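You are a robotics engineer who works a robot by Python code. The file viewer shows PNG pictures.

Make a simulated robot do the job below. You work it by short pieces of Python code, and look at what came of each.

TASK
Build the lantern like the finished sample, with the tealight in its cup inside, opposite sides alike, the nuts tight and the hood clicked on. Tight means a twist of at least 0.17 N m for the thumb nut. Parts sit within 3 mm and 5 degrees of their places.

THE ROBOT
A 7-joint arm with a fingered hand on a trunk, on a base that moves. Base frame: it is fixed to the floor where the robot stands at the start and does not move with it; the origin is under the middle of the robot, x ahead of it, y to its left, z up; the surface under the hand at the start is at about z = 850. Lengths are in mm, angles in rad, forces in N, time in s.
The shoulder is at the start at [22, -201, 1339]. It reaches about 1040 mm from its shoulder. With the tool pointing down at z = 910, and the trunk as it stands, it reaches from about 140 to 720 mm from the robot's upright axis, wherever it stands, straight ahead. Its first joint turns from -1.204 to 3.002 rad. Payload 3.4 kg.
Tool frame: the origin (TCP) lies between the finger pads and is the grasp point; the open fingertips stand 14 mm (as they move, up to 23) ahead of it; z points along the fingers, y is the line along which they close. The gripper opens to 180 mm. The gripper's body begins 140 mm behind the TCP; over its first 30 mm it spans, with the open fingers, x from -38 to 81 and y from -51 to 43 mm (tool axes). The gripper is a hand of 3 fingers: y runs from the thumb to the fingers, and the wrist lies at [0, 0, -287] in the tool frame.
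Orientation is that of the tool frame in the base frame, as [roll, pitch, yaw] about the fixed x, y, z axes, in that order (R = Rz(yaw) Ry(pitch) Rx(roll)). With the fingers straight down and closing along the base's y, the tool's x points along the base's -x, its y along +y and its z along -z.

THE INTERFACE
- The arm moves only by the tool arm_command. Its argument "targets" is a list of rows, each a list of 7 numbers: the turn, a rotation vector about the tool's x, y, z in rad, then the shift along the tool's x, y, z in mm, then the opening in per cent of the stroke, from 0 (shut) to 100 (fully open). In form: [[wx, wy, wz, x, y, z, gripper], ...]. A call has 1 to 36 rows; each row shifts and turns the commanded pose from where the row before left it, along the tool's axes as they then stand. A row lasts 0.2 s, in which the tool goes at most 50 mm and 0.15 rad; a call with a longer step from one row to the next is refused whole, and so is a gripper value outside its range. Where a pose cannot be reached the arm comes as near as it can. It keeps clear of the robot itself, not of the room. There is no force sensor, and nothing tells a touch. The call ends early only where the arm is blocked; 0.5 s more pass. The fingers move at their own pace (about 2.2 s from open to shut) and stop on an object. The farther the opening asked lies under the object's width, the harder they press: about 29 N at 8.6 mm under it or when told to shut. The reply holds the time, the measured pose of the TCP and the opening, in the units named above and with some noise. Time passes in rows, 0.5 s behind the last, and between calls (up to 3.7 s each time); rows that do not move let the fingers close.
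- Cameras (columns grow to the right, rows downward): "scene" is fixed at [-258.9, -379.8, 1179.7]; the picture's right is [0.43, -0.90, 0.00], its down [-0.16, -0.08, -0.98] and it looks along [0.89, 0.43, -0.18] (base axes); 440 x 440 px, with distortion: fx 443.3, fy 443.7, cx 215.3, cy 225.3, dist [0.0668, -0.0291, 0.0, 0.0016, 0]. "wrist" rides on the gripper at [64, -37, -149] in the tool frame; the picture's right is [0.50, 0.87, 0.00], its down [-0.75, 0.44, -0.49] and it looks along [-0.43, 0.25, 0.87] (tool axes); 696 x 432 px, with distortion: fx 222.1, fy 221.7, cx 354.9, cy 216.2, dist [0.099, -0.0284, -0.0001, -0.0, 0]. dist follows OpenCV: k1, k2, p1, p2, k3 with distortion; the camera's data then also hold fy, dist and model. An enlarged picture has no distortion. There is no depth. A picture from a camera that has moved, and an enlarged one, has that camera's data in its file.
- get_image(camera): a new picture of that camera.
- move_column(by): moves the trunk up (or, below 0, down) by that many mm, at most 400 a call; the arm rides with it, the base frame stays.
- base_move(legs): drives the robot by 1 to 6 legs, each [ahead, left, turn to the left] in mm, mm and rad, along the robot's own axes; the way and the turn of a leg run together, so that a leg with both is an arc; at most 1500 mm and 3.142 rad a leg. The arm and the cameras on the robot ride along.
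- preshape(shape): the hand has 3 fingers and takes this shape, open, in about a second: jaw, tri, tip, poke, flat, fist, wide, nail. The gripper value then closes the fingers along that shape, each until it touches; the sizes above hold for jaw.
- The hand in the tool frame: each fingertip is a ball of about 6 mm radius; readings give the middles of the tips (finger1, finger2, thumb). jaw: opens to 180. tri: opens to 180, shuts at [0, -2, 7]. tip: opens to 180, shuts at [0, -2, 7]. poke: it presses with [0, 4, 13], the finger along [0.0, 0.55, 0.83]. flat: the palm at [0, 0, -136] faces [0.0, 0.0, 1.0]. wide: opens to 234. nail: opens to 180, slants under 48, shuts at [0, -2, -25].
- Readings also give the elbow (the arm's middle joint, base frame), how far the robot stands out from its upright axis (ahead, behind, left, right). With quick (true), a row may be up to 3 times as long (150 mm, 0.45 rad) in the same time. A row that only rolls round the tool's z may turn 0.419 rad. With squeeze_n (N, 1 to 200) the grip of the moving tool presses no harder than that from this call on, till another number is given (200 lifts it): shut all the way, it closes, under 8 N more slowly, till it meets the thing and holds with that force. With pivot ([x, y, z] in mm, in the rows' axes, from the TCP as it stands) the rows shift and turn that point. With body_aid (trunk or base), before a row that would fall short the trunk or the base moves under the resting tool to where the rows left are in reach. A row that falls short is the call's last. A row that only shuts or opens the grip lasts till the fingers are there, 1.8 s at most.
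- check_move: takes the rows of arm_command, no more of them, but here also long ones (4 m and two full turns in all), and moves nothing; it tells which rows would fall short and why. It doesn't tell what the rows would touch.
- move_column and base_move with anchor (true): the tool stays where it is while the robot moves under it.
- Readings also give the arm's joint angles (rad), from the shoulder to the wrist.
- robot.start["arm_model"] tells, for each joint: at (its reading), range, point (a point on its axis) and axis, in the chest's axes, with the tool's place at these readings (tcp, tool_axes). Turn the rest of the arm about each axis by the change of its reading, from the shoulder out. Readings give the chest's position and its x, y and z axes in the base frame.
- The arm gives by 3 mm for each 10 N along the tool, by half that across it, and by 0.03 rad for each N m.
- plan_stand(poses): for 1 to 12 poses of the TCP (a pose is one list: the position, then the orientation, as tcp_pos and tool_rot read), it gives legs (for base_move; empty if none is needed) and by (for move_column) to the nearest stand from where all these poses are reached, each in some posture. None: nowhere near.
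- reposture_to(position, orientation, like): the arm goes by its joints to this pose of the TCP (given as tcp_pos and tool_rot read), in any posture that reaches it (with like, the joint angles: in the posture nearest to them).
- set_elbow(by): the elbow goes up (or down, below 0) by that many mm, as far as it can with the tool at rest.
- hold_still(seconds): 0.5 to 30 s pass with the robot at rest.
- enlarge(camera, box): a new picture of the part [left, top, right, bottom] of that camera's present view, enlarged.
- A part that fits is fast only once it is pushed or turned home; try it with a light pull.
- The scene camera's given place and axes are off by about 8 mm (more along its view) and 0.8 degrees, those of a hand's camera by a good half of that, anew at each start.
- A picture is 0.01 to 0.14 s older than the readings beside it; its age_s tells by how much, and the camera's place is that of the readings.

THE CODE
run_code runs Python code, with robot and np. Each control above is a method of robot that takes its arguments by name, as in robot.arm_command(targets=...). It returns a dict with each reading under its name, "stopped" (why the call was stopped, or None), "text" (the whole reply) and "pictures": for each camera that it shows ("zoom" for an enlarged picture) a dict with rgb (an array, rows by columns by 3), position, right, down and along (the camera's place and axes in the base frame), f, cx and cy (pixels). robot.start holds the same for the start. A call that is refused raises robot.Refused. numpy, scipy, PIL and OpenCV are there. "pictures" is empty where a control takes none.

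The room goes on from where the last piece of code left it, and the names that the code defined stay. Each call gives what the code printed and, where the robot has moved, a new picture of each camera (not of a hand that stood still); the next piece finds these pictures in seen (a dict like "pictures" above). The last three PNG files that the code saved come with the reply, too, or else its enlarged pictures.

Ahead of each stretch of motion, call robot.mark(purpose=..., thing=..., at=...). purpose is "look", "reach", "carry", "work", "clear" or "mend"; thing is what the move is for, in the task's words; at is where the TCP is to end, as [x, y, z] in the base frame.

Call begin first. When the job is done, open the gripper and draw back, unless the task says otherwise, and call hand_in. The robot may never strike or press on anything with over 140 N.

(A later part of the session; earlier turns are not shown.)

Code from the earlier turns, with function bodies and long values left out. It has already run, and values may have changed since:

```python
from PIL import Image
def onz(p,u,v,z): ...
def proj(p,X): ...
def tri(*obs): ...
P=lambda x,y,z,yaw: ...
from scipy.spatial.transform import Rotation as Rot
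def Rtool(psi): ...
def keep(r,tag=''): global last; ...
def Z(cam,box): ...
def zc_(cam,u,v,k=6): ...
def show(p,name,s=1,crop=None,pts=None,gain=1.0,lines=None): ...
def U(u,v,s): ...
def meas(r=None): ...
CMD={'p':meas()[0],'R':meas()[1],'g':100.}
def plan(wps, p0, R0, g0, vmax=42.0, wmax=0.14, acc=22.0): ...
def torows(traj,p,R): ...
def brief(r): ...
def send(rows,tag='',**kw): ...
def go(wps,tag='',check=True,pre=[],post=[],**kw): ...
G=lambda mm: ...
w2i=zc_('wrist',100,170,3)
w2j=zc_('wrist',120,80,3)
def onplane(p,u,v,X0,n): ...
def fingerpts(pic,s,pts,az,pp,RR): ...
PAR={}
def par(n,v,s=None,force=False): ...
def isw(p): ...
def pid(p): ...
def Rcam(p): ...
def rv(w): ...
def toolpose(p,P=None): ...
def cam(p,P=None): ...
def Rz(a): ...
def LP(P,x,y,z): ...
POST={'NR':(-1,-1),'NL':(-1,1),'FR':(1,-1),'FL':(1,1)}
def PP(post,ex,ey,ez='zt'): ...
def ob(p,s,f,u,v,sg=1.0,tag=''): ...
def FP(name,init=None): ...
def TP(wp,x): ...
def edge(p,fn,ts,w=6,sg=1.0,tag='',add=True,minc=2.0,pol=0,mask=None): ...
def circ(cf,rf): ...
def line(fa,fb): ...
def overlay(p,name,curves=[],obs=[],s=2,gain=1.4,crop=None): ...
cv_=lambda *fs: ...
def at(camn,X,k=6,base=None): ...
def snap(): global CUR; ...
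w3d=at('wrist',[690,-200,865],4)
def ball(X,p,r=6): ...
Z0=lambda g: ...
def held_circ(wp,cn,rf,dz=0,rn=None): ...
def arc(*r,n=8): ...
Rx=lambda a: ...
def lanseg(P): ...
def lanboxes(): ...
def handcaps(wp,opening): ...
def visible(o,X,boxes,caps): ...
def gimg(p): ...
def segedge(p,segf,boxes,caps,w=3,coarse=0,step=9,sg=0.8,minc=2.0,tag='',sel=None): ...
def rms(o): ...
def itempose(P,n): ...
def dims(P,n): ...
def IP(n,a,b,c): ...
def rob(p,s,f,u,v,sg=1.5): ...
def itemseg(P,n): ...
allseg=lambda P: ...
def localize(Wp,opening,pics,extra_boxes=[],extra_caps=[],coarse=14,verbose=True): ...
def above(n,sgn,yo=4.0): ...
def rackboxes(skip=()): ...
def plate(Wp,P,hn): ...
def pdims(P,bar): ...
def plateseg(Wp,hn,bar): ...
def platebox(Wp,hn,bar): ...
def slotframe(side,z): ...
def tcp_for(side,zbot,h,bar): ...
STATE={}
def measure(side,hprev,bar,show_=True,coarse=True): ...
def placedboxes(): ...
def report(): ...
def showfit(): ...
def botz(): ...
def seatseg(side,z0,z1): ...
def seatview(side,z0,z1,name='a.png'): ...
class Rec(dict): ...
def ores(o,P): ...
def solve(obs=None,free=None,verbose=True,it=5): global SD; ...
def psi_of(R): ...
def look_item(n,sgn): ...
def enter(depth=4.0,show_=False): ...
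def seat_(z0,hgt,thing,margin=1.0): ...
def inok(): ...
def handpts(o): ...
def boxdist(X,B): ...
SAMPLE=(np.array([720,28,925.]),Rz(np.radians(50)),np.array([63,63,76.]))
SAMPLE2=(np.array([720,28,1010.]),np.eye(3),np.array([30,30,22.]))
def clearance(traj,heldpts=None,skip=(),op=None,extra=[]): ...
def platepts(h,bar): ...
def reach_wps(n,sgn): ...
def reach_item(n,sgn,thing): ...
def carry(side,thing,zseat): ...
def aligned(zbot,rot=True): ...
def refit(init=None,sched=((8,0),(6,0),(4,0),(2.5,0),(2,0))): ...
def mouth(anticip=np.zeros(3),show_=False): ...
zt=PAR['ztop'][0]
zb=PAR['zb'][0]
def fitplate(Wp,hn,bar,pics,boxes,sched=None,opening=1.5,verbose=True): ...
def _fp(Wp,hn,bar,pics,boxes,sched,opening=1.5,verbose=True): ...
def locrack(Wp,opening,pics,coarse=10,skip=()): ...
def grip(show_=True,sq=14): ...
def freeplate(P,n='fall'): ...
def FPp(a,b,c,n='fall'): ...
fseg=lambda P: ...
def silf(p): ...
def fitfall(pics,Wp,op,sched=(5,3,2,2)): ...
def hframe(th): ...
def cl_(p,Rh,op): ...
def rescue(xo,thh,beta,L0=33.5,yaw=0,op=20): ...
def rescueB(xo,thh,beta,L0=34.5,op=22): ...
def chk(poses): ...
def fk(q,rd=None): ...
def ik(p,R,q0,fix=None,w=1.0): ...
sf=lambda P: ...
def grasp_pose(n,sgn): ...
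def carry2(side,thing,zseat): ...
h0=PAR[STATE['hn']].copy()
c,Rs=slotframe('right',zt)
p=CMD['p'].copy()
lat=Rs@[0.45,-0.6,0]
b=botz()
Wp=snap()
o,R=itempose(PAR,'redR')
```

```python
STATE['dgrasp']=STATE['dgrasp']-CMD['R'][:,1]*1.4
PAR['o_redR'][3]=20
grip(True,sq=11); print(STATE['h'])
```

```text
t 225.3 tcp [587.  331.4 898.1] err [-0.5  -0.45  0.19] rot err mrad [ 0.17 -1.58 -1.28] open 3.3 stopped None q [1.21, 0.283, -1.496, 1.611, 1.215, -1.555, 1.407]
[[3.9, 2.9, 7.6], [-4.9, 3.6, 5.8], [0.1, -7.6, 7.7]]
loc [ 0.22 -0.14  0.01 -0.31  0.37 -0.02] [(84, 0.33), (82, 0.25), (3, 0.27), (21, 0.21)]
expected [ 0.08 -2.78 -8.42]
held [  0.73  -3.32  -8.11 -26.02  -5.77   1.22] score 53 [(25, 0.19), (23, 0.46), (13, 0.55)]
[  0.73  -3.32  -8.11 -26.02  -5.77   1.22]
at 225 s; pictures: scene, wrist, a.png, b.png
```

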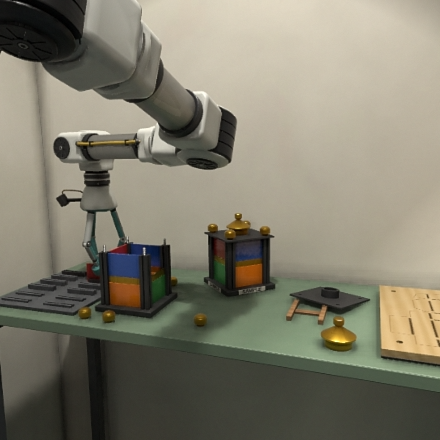

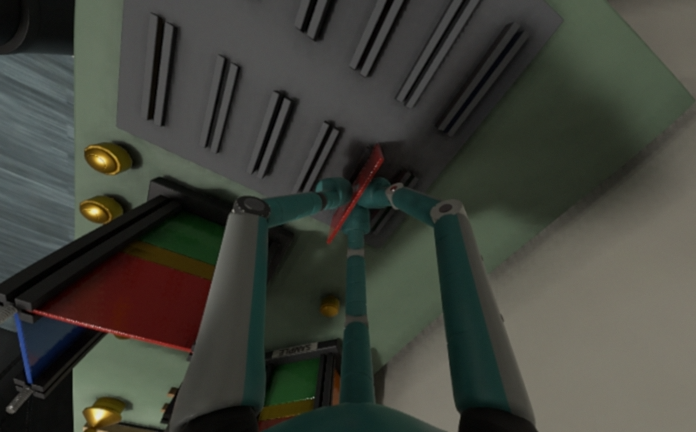

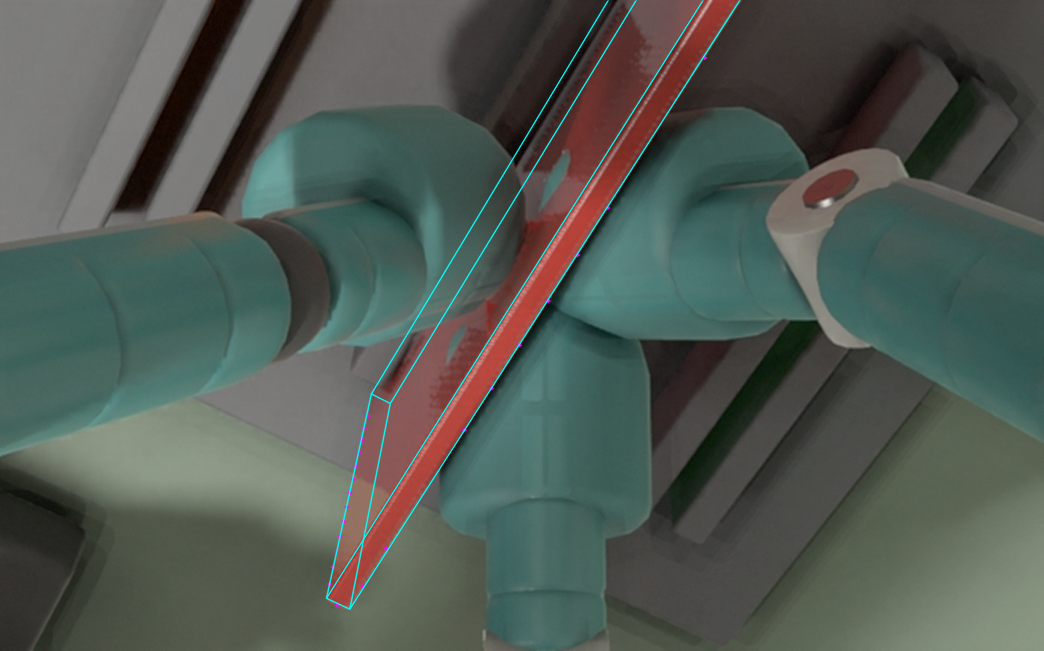

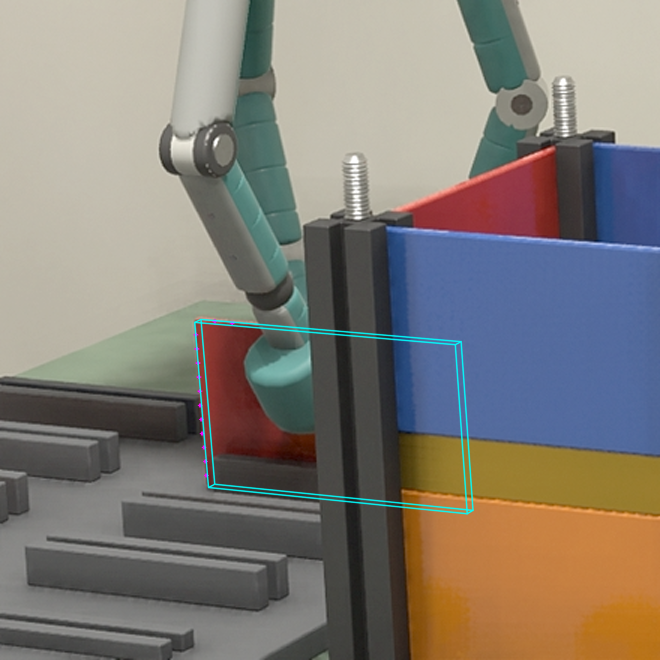

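```python
STATE['h'][1]=-2.6;STATE['h'][3]=-15
carry('right','red pane, right side',zb+62)
```

```text
clear [64, 64, 64, 64, 60, 47, 37, 26, 25, 27, 28, 28, 28, 32, 40, 31, 27, 21, 10, 3]
t 230.1 tcp [ 514.1  126.6 1034.5] err [-1.68 -0.39  1.84] rot err mrad [ 0.7  -0.93  3.25] open 3.2 stopped None q [1.012, 0.757, -0.979, 2.276, 1.363, -1.962, 3.014]
loc [ 0.96 -0.12  0.06 -0.15  0.05 -0.81] [(18, 0.54), (84, 0.28), (93, 0.35), (131, 0.31)]
held [ 0.7  -2.34 -9.36 -5.   18.06  6.32] score 70 [(20, 0.17), (22, 0.41), (33, 0.13)]
tool err [-0.75 -0.39  0.65] [ 0.59 -2.26  4.5 ]
corner A [  1.19   0.16 -19.57] corner B [  1.21   0.02 -17.89] rot [-4.61 20.39  1.82]
at 230 s; pictures: scene, wrist, a.png, b.png, c.png
```

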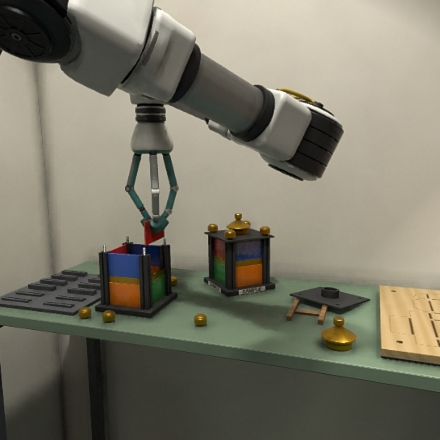

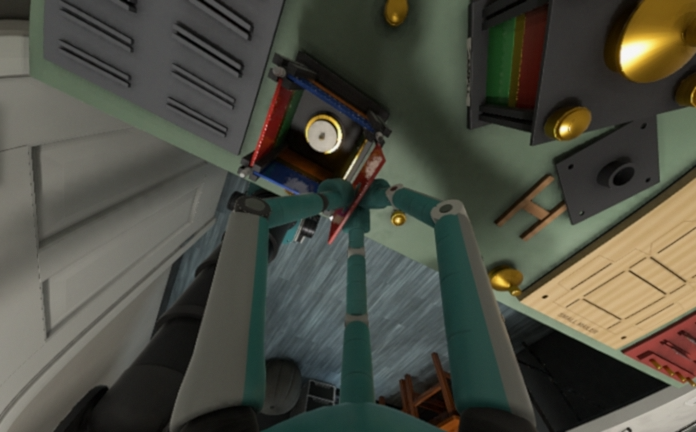

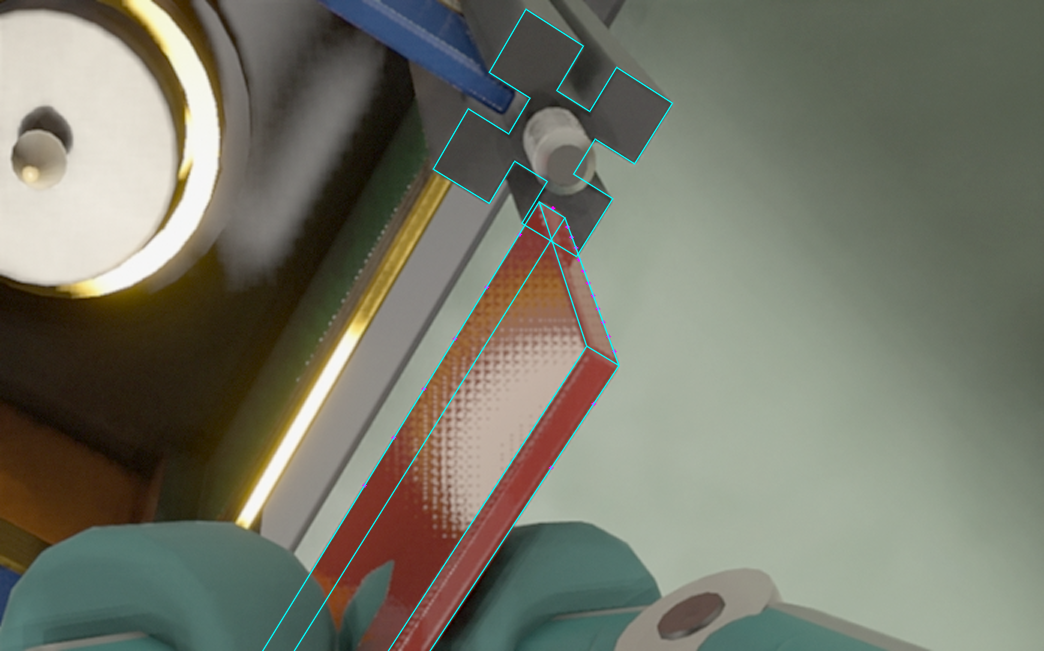

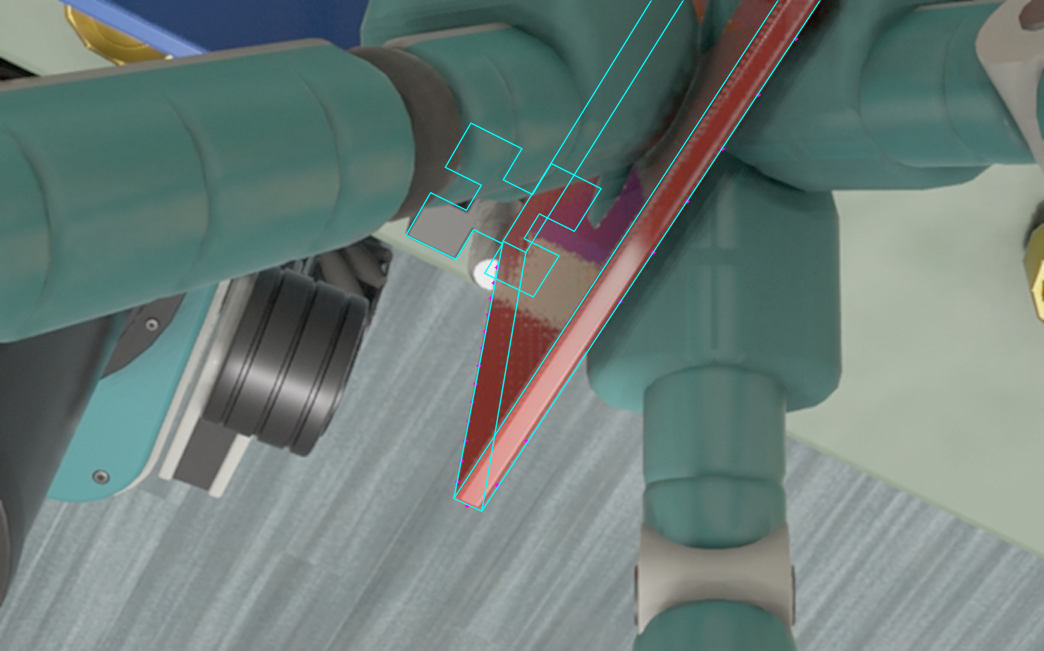

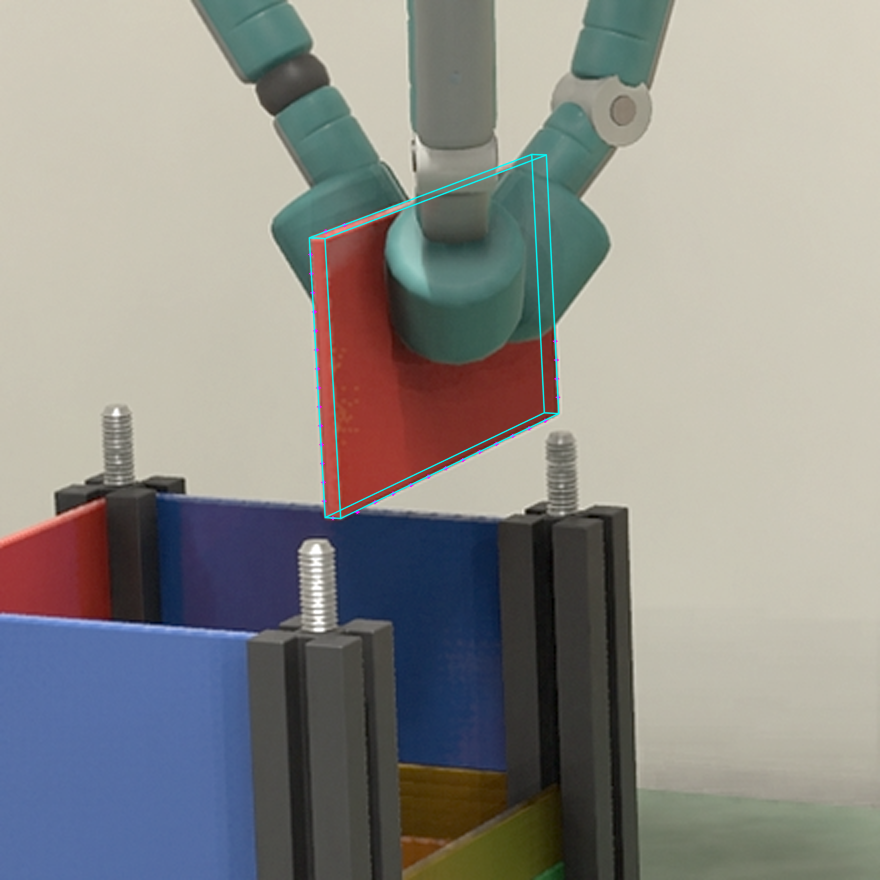

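```python
mouth()
```

```text
t 231.2 tcp [ 514.5  127.1 1017.4] err [-0.85  0.09  0.95] rot err mrad [2.76 1.93 3.36] open 3.2 stopped None q [1.066, 0.792, -1.087, 2.257, 1.375, -1.871, 3.007]
loc [-0.36  1.21  0.64  1.22  1.63 -0.71] [(14, 0.5), (88, 0.38), (105, 0.34), (146, 0.36)]
held [ 0.67 -2.3  -9.25 -5.54 13.44  7.52] score 64 [(19, 0.15), (22, 0.29), (28, 0.21)]
tool err [-0.82 -0.11  0.36] [ 3.54 -2.31  3.16]
corner A [-0.27 -0.22 -1.93] corner B [-0.27 -0.42 -2.28] rot [-1.71 -4.27  2.49]
at 231 s; pictures: scene, wrist, a.png, b.png
```

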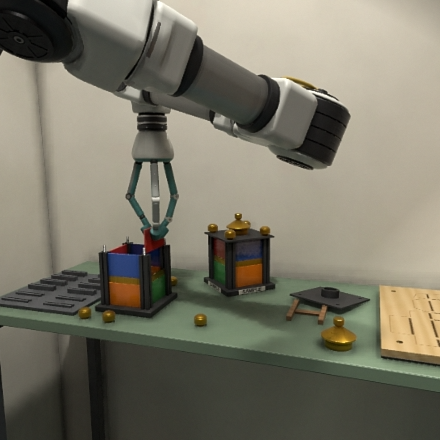

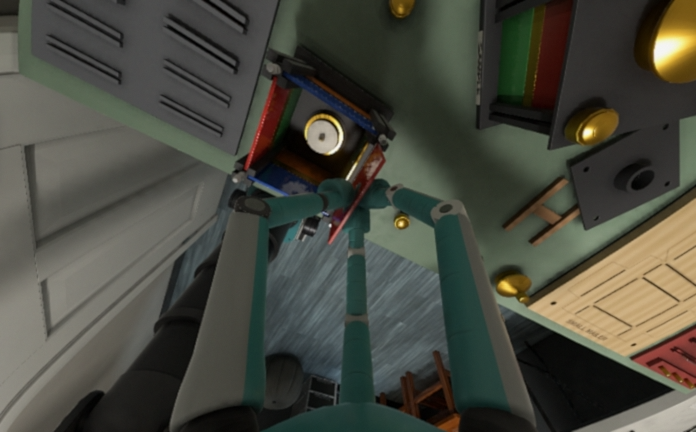

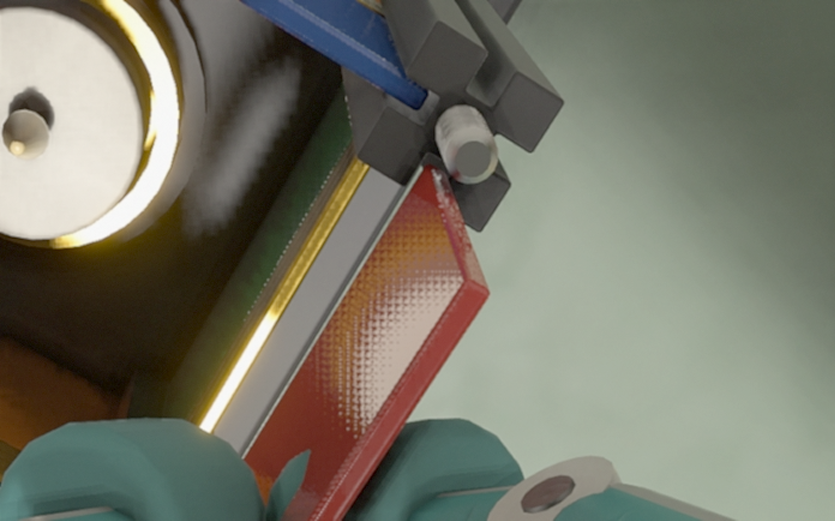

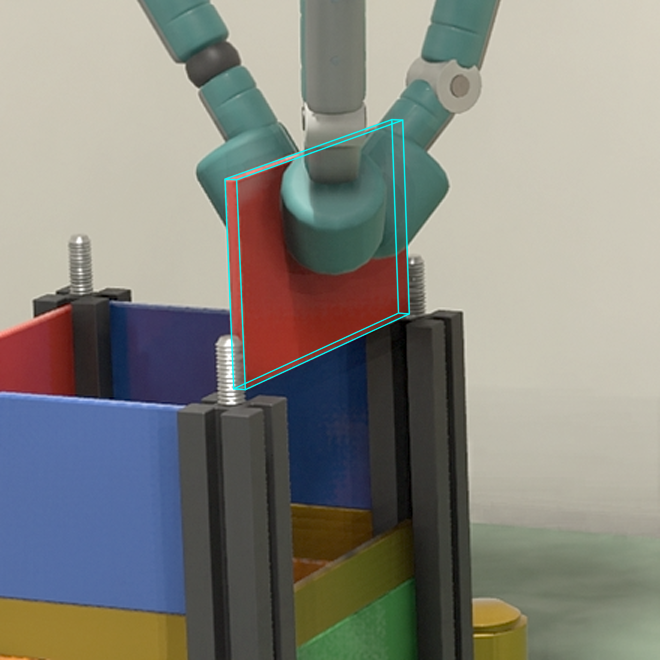

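```python
enter(4.5);print(inok())
```

```text
t 232.3 tcp [ 514.7  127.2 1011.4] err [-0.96  0.47  1.55] rot err mrad [2.76 1.93 3.36] open 3.2 stopped None q [1.11, 0.812, -1.154, 2.253, 1.381, -1.82, 3.011]
loc [ 0.26  0.26 -0.72  0.49 -0.48 -1.75] [(15, 0.73), (90, 0.41), (109, 0.3), (144, 0.28)]
held [ 0.82 -2.32 -9.   -1.3  13.1   3.37] score 55 [(15, 0.45), (22, 0.38), (25, 0.31)]
tool err [-0.45  0.38  1.54] [ 3.44 -1.86  2.81]
corner A [ 0.53 -0.72  3.78] corner B [ 0.53 -0.61  3.36] rot [ 2.51 -5.07 -1.28]
shift in hand [ 0.14 -0.02  0.25  4.24 -0.34 -4.15]
True
at 232 s; pictures: scene, wrist, a.png, b.png
```

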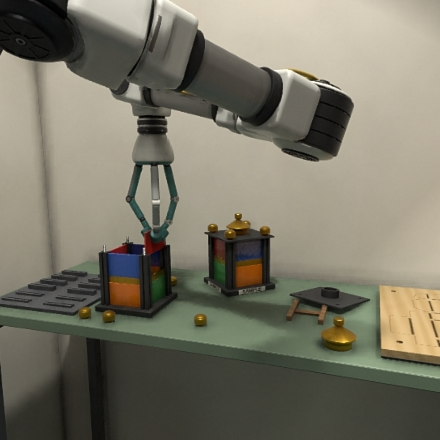

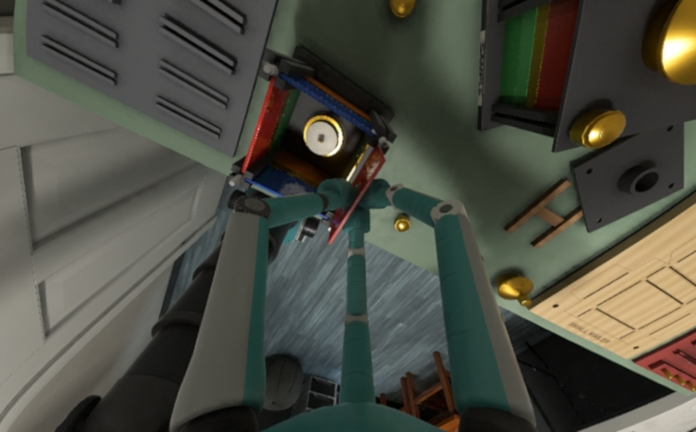

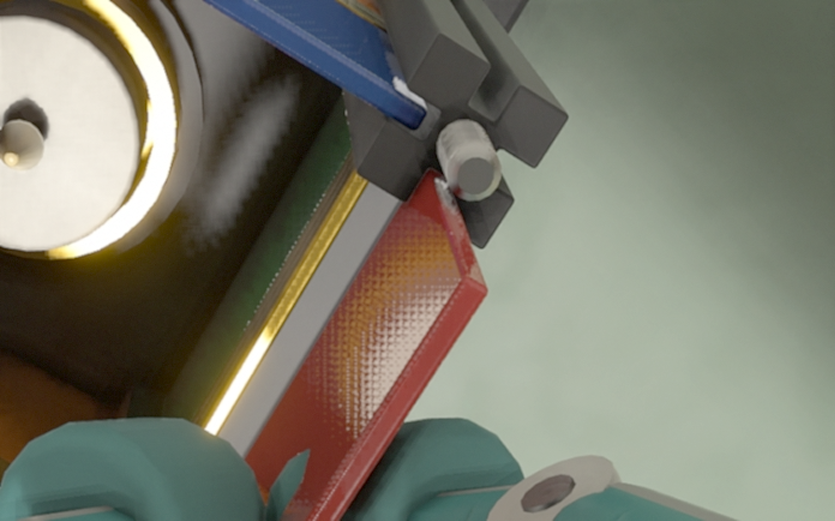

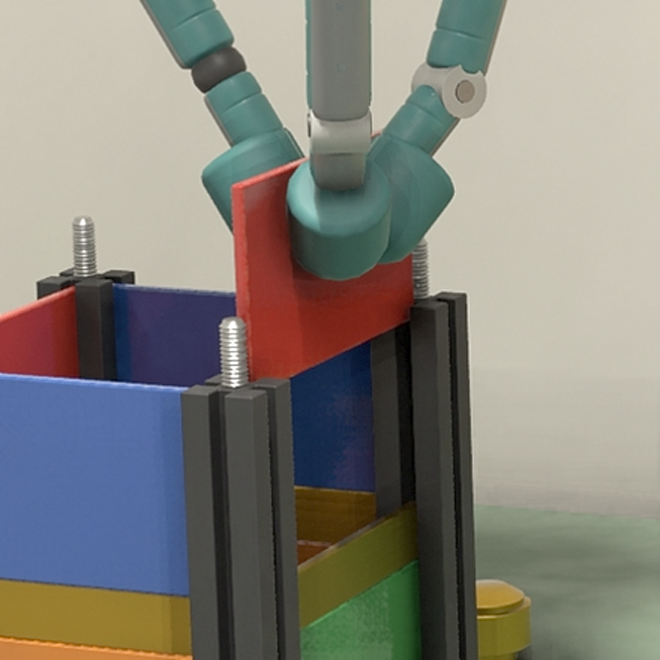

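```python
seat_(zb+62,48,'red pane, right side',0.8)
```

```text
t 233.7 tcp [512.9 127.5 966.3] err [-2.3   1.49  1.24] rot err mrad [2.76 1.93 3.36] open 3.6 stopped None q [1.033, 0.815, -1.203, 2.234, 1.274, -1.759, 2.981]
t 234.9 tcp [512.7 127.1 966.1] err [-2.5   1.09  1.04] rot err mrad [2.76 1.93 3.36] open 23.3 stopped None q [1.033, 0.815, -1.203, 2.234, 1.272, -1.759, 2.979]
at 235 s; pictures: scene, wrist, a.png, b.png
```

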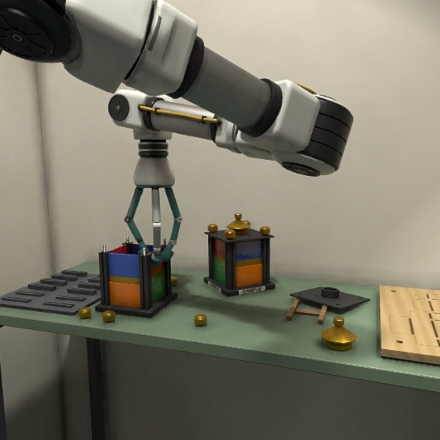

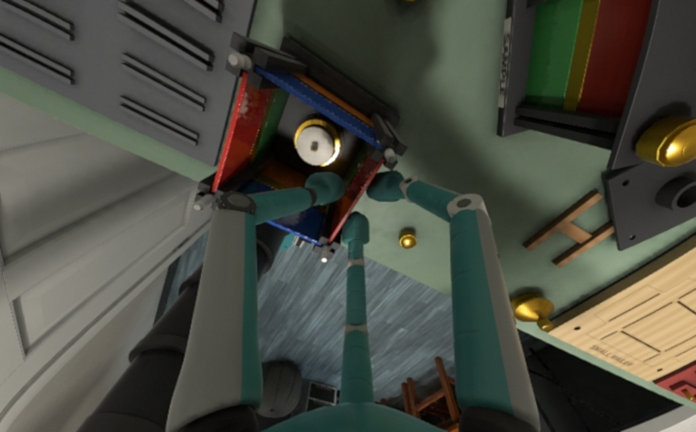

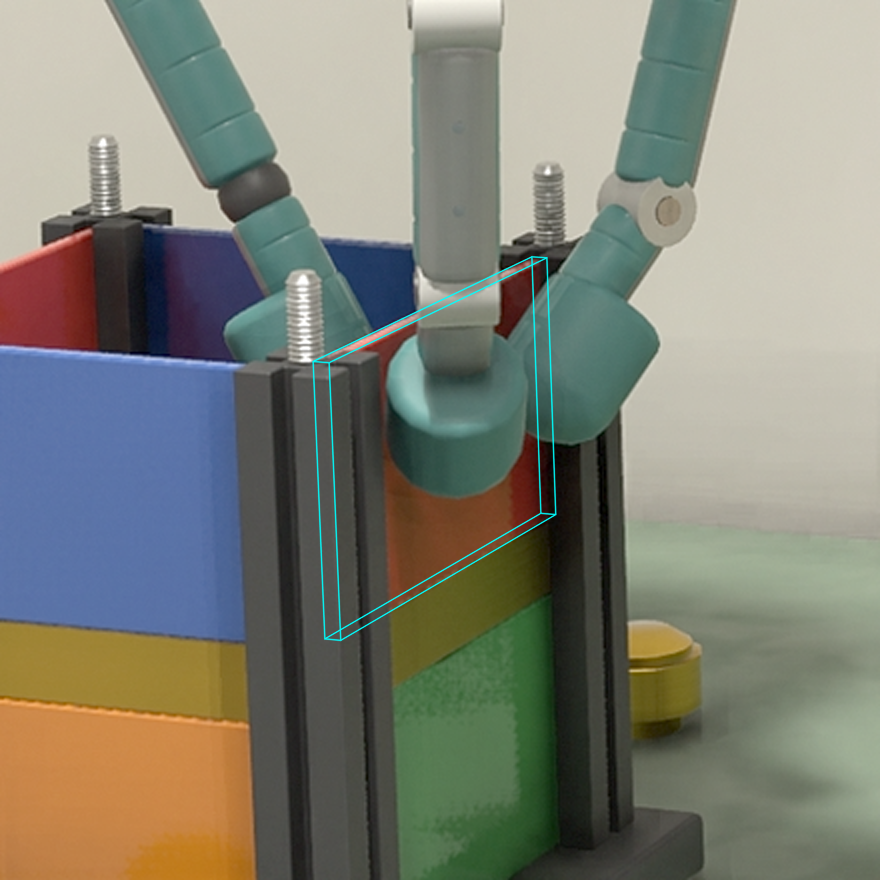

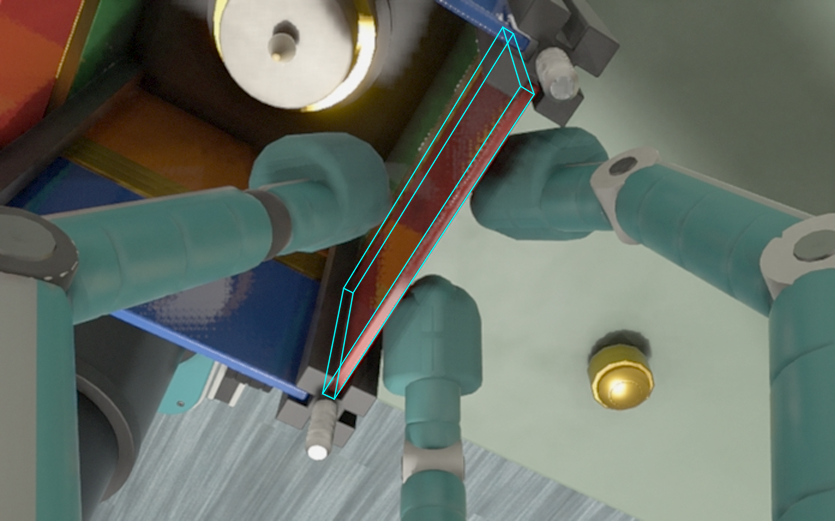

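```python
Wp=snap()
posts=[at('wrist',PP(k,'0','0','zt-25')(PAR),5) for k in POST]
localize(Wp,23,posts,placedboxes(),coarse=10)
Lw=at('wrist',[680,-200,865],3);Ls=at('scene',[690,-200,865],4);Ls2=at('scene',[702,-197,872],6)
show(Lw,'a.png',1.5,gain=1.6);show(Ls,'b.png',2,gain=1.4)
```

```text
loc [-1.74  0.82  0.52  1.33  1.54 -1.85] [(61, 0.44), (57, 0.92), (144, 0.49), (145, 0.52)]
at 235 s; pictures: a.png, b.png
```

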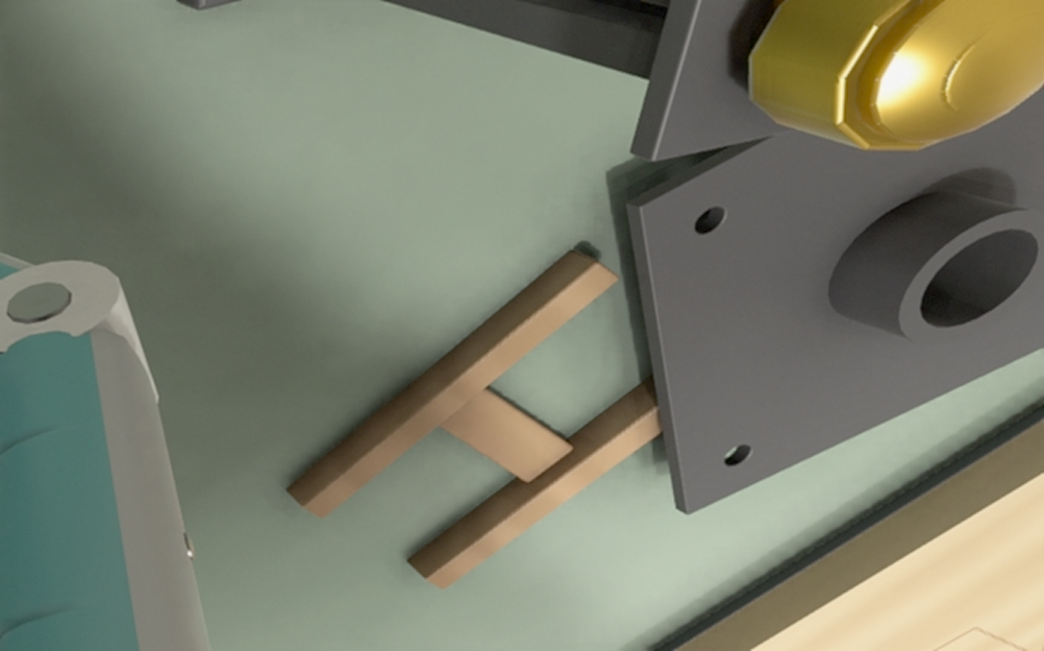

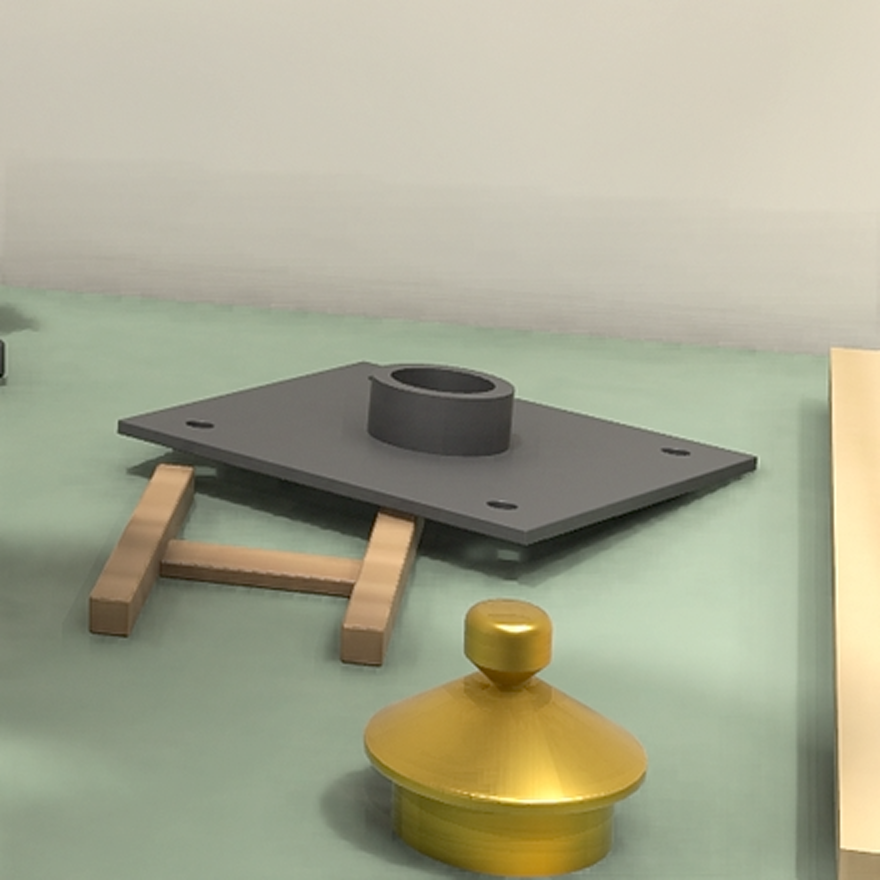

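```python
c0,c1,c2=PAR['lidc0'],PAR['lidc1'],PAR['lidc2']
ex=(c2-c0)/np.linalg.norm(c2-c0);ey=(c1-c0);ey-=ex*(ex@ey);ey/=np.linalg.norm(ey);RL=np.c_[ex,ey,np.cross(ex,ey)]
par('lid',np.r_[(c1+c2)/2,Rot.from_matrix(RL).as_rotvec()*1000],[5,5,5,40,40,40],force=True)
for n,v,s in(('lhw',61.3,2),('lt',4,1),('lrh',3.8,1),('lro',18.5,2),('lri',14,2),('lhc',15,2)): par(n,v,s,force=True)
def lidpose(P): return P['lid'][:3],rv(P['lid'][3:]/1000)
SQ=np.array([[1,1],[-1,1],[-1,-1],[1,-1]],float)
def lidsegs(pose):
    def f(P):
        o,R=pose(P);w=P['lhw'][0];t=P['lt'][0]
        T=np.c_[SQ*w,np.zeros(4)];B=np.c_[SQ*w,np.full(4,-t)]
        S=np.concatenate([np.stack([T,np.roll(T,-1,0)],1),np.stack([B,np.roll(B,-1,0)],1),np.stack([T,B],1)])
        return S@R.T+o
    return f
def lidcirc(pose,kind,k=0):
    def f(P,t):
        o,R=pose(P)
        if kind=='hole': c=np.r_[SQ[k]*P['a'][0],0];r=P['lrh'][0]
        elif kind=='holeb': c=np.r_[SQ[k]*P['a'][0],-P['lt'][0]];r=P['lrh'][0]
        elif kind=='top': c=np.r_[0,0,P['lhc'][0]];r=P['lro'][0]
        elif kind=='in': c=np.r_[0,0,P['lhc'][0]];r=P['lri'][0]
        else: c=np.zeros(3);r=P['lro'][0]
        return (c+r*np.c_[np.cos(t),np.sin(t),0*t])@R.T+o
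    return f
def lidcurves(pose):
    t=np.linspace(0,2*np.pi,49)
    return list(lidsegs(pose)(PAR))+[lidcirc(pose,'hole',k)(PAR,t) for k in range(4)]+[lidcirc(pose,k)(PAR,t) for k in('top','in','foot')]
def lidboxes(pose):
    o,R=pose(PAR);w,t=PAR['lhw'][0],PAR['lt'][0]
    return [(o+R@[0,0,-t/2],R,np.array([w,w,t/2])-0.15)]
def collarboxes(pose,m=0.0):
    o,R=pose(PAR);r,h=PAR['lro'][0]+m,PAR['lhc'][0]
    return [(o+R@[0,0,h/2],R@Rz(a),np.array([r*np.cos(np.pi/12),r*np.sin(np.pi/12),h/2-0.1])) for a in np.arange(6)*np.pi/6]
ims=[overlay(p,None,lidcurves(lidpose),s=s,gain=1.6) for p,s in((Ls,2),(Lw,1.26))]
Image.fromarray(ims[0]).save('a.png');Image.fromarray(ims[1]).save('b.png')
ims=[overlay(p,None,lidcurves(lidpose),s=1,gain=1.6) for p in(w2i,w2j,w3d)];print([i.shape for i in ims],[p['position'] for p in(w2i,w2j,w3d)])
Image.fromarray(np.vstack([i[:432,:696] for i in ims])).save('c.png')
```

```text
[(434, 696, 3), (434, 696, 3), (434, 696, 3)] [array([ 486.9,  -31.8, 1057. ]), array([ 486.9,  -31.8, 1057. ]), array([ 411. , -115.5, 1027.9])]
at 235 s; pictures: a.png, b.png, c.png
```

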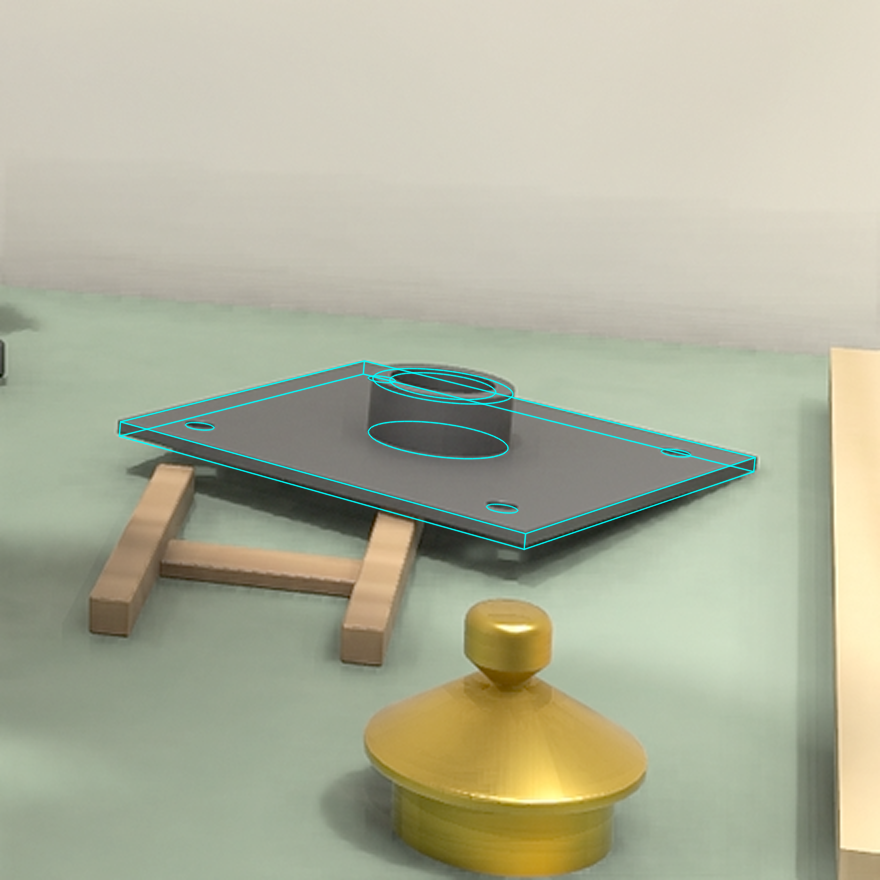

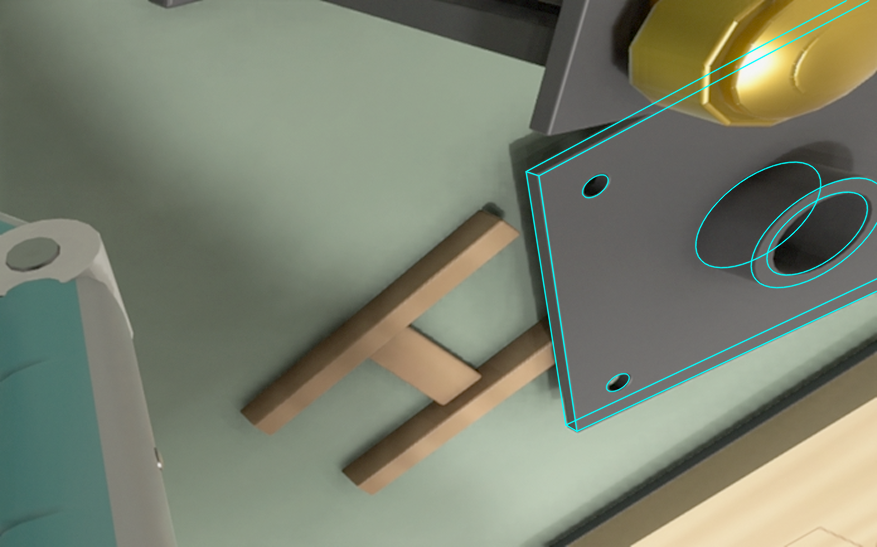

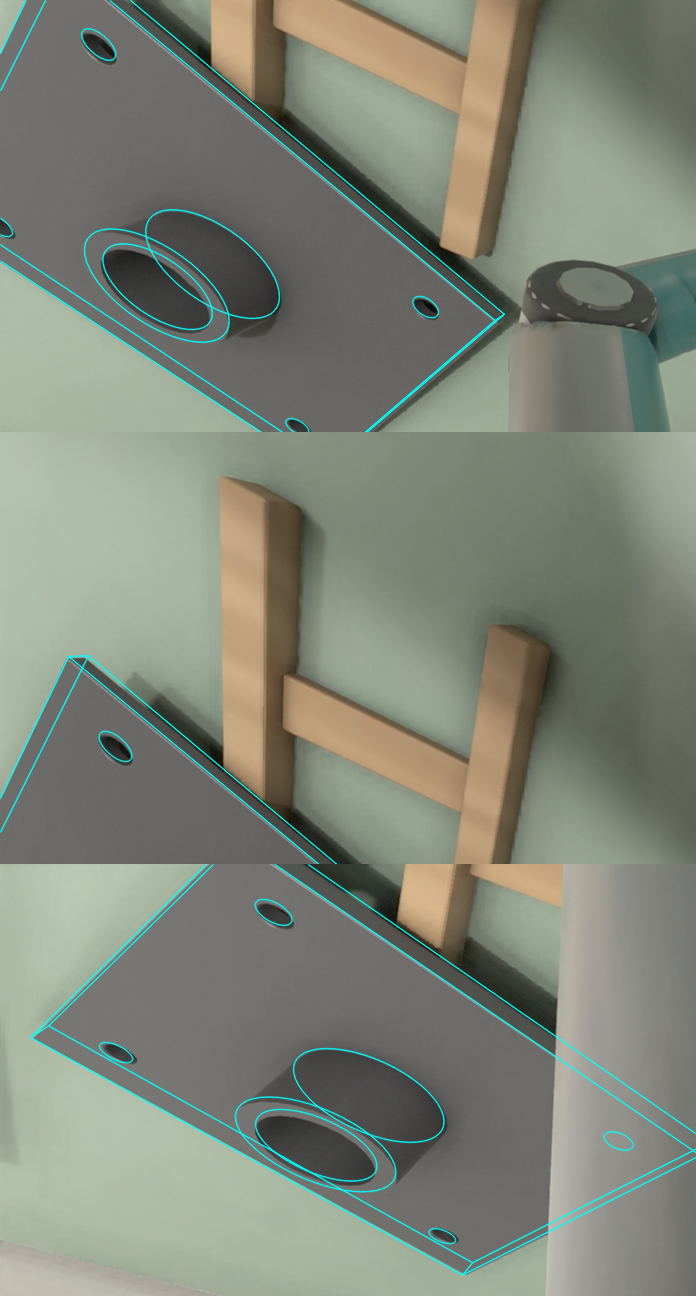

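```python
def circedge(p,fn,boxes,caps,w=4,n=24,sg=1.0,minc=2.0):
    ts=np.linspace(0,2*np.pi,n,endpoint=False);c=cam(p);X=fn(PAR,ts)
    ts=ts[visible(c['position'],X,boxes,caps)]
    return edge(p,fn,ts,w,sg=sg,add=False,minc=minc) if len(ts)>2 else None
def lidobs(pose,pics,w,boxes=[],capsf=lambda p:[],coarse=0,foot=False):
    E=[]
    for p in pics:
        CP=capsf(p);B=lidboxes(pose)+boxes
        E.append(segedge(p,lidsegs(pose),B+collarboxes(pose,2),CP,w,coarse,sg=1.0,step=14))
        if coarse: continue
        for k in range(4): E.append(circedge(p,lidcirc(pose,'hole',k),boxes+collarboxes(pose,2),CP,min(w,3),12))
        for k in('top','in'): E.append(circedge(p,lidcirc(pose,k),boxes,CP,w,30))
    return [e for e in E if e]
OPN={id(w2i):50,id(w2j):50,id(w3d):45,id(Lw):23}
cf=lambda p:handcaps(p,OPN[id(p)]) if id(p) in OPN else []
PAR['lhc'][0]=16
pics=[Ls,Ls2,Lw,w2i,w2j,w3d]
for w in(5,3,2.5):
    E=lidobs(lidpose,pics,w,[SAMPLE,SAMPLE2],cf);solve(E,['lid','lhw','lt','lrh','lro','lri','lhc',pid(Lw),pid(w2i),pid(w3d)],False)
print({k:PAR[k].round(2) for k in['lid','lhw','lt','lrh','lro','lri','lhc',pid(Lw),pid(w2i),pid(w3d)]},[rms(e) for e in E])
Image.fromarray(overlay(Ls2,None,lidcurves(lidpose),E,s=2,gain=1.6)).save('a.png');overlay(Lw,'b.png',lidcurves(lidpose),E,s=1.5,gain=1.6)
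ims=[overlay(p,None,lidcurves(lidpose),E,s=1,gain=1.6) for p in(w2i,w3d)];Image.fromarray(np.vstack(ims)).save('c.png')
```

```text
{'lid': array([ 703.69, -196.  ,  860.68,   17.98,   97.94, -342.14]), 'lhw': array([61.94]), 'lt': array([3.6]), 'lrh': array([3.67]), 'lro': array([18.94]), 'lri': array([13.76]), 'lhc': array([16.23]), 'pose_577.3_169.4_1113.8': array([-0.46,  0.42, -0.36,  0.97,  0.08, -0.88]), 'pose_486.9_-31.8_1057.0': array([-0.05,  0.52, -0.68,  0.65,  0.94,  1.04]), 'pose_411.0_-115.5_1027.9': array([-0.08, -0.53, -0.07, -0.05,  0.18, -0.48])} [(62, 0.19), (12, 0.34), (12, 0.38), (12, 0.3), (30, 0.12), (30, 0.24), (65, 0.22), (12, 0.17), (12, 0.2), (12, 0.16), (28, 0.27), (30, 0.17), (42, 0.14), (12, 0.22), (12, 0.22), (13, 0.27), (27, 0.1), (55, 0.24), (7, 0.16), (12, 0.26), (12, 0.23), (5, 0.11), (14, 0.25), (30, 0.13), (21, 0.37), (12, 0.13), (45, 0.2), (12, 0.28), (12, 0.18), (12, 0.21), (17, 0.05), (30, 0.14)]
at 235 s; pictures: a.png, b.png, c.png
```

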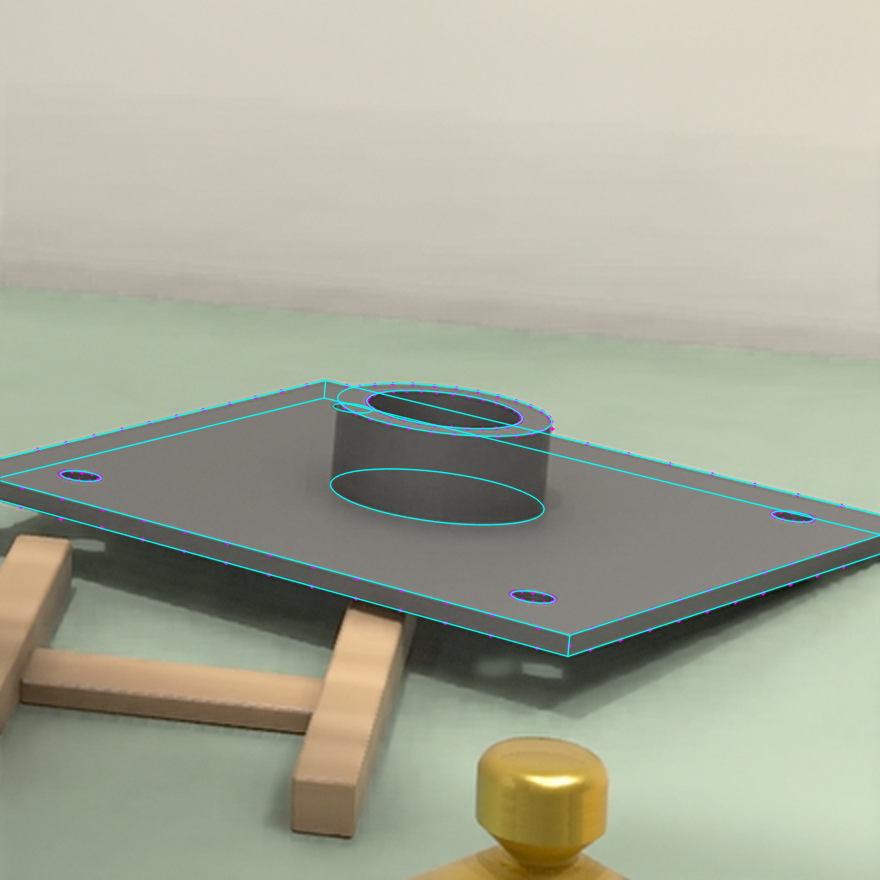

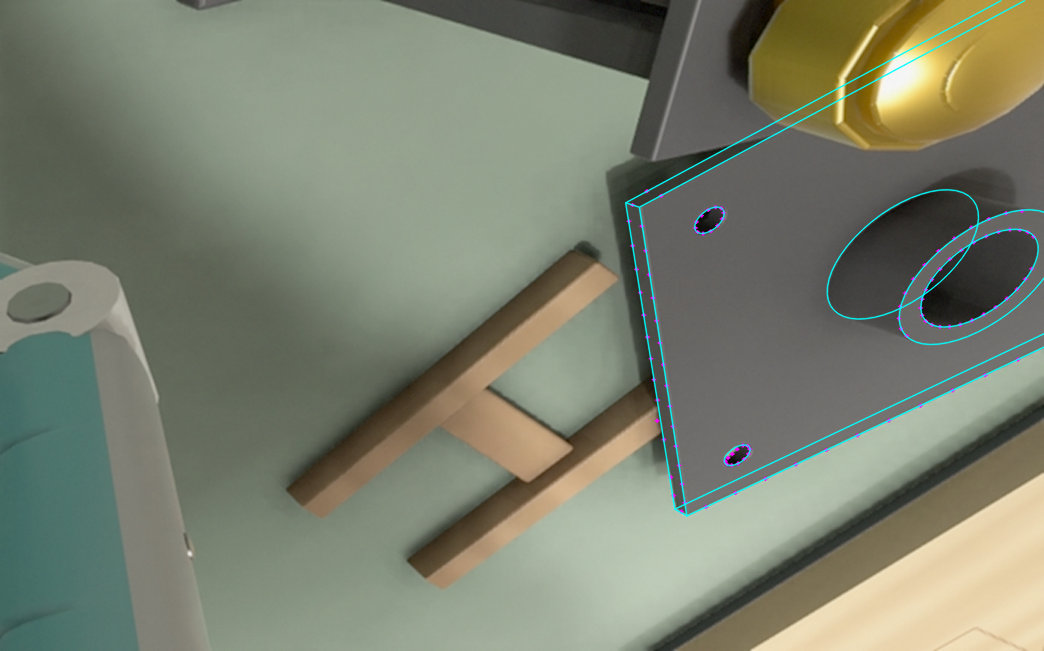

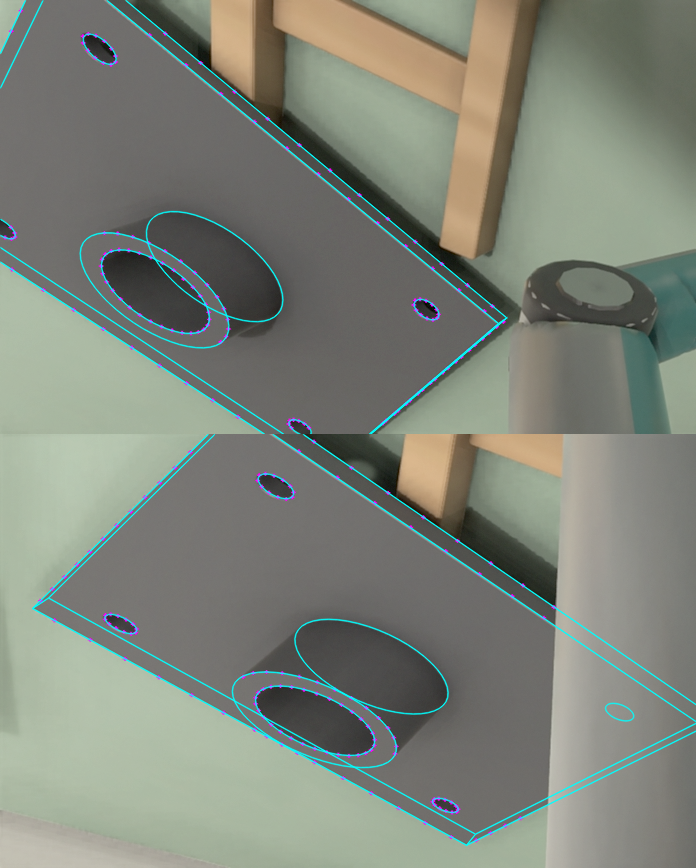

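```python
o,RL=lidpose(PAR);nL=RL[:,2];print(nL,SAMPLE,SAMPLE2)
Rg=RL@Rtool(-np.pi/2);pg=o+nL*15.5
p=CMD['p'].copy();out=CMD['R'][:,1]*[1,1,0];dr=Rot.from_matrix(CMD['R'].T@Rg).as_rotvec();print(dr,pg)
e=pg+nL*6+[1.0,0,-1.0]
wps=[dict(p=p+out*1.5+[0,0,14],v=14,r=4),dict(p=np.r_[p[:2]+out[:2]*1.5,1022],r=18),dict(p=[560,-40,1022],R=CMD['R']@rv(0.5*dr),g=G(40),r=80),dict(p=e+nL*70,R=Rg,g=G(56),r=50),dict(p=e+nL*22,r=5),dict(p=e,v=12)]
tr=plan(wps,CMD['p'],CMD['R'],CMD['g']);print(len(tr),clearance(tr,extra=lidboxes(lidpose)+collarboxes(lidpose)))
print(robot.check_move(targets=torows(tr,CMD['p'],CMD['R']))['text'])
```

```text
[ 0.09 -0.03  1.  ] (array([720.,  28., 925.]), array([[ 0.64, -0.77,  0.  ],
       [ 0.77,  0.64,  0.  ],
       [ 0.  ,  0.  ,  1.  ]]), array([63., 63., 76.])) (array([ 720.,   28., 1010.]), array([[1., 0., 0.],
       [0., 1., 0.],
       [0., 0., 1.]]), array([30., 30., 22.]))
[ 0.08 -0.04 -1.12] [ 705.13 -196.53  876.11]
16 [4, 4, 15, 34, 51, 44, 45, 48, 46, 45, 47, 62, 34, 17, 10, 8]
every row is in reach
fingertips at the last pose, as now bent (base frame): [[718.0, -186.0, 874.0], [708.0, -213.0, 874.0], [689.0, -190.0, 877.0]]
at 235 s; pictures: scene, wrist
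```

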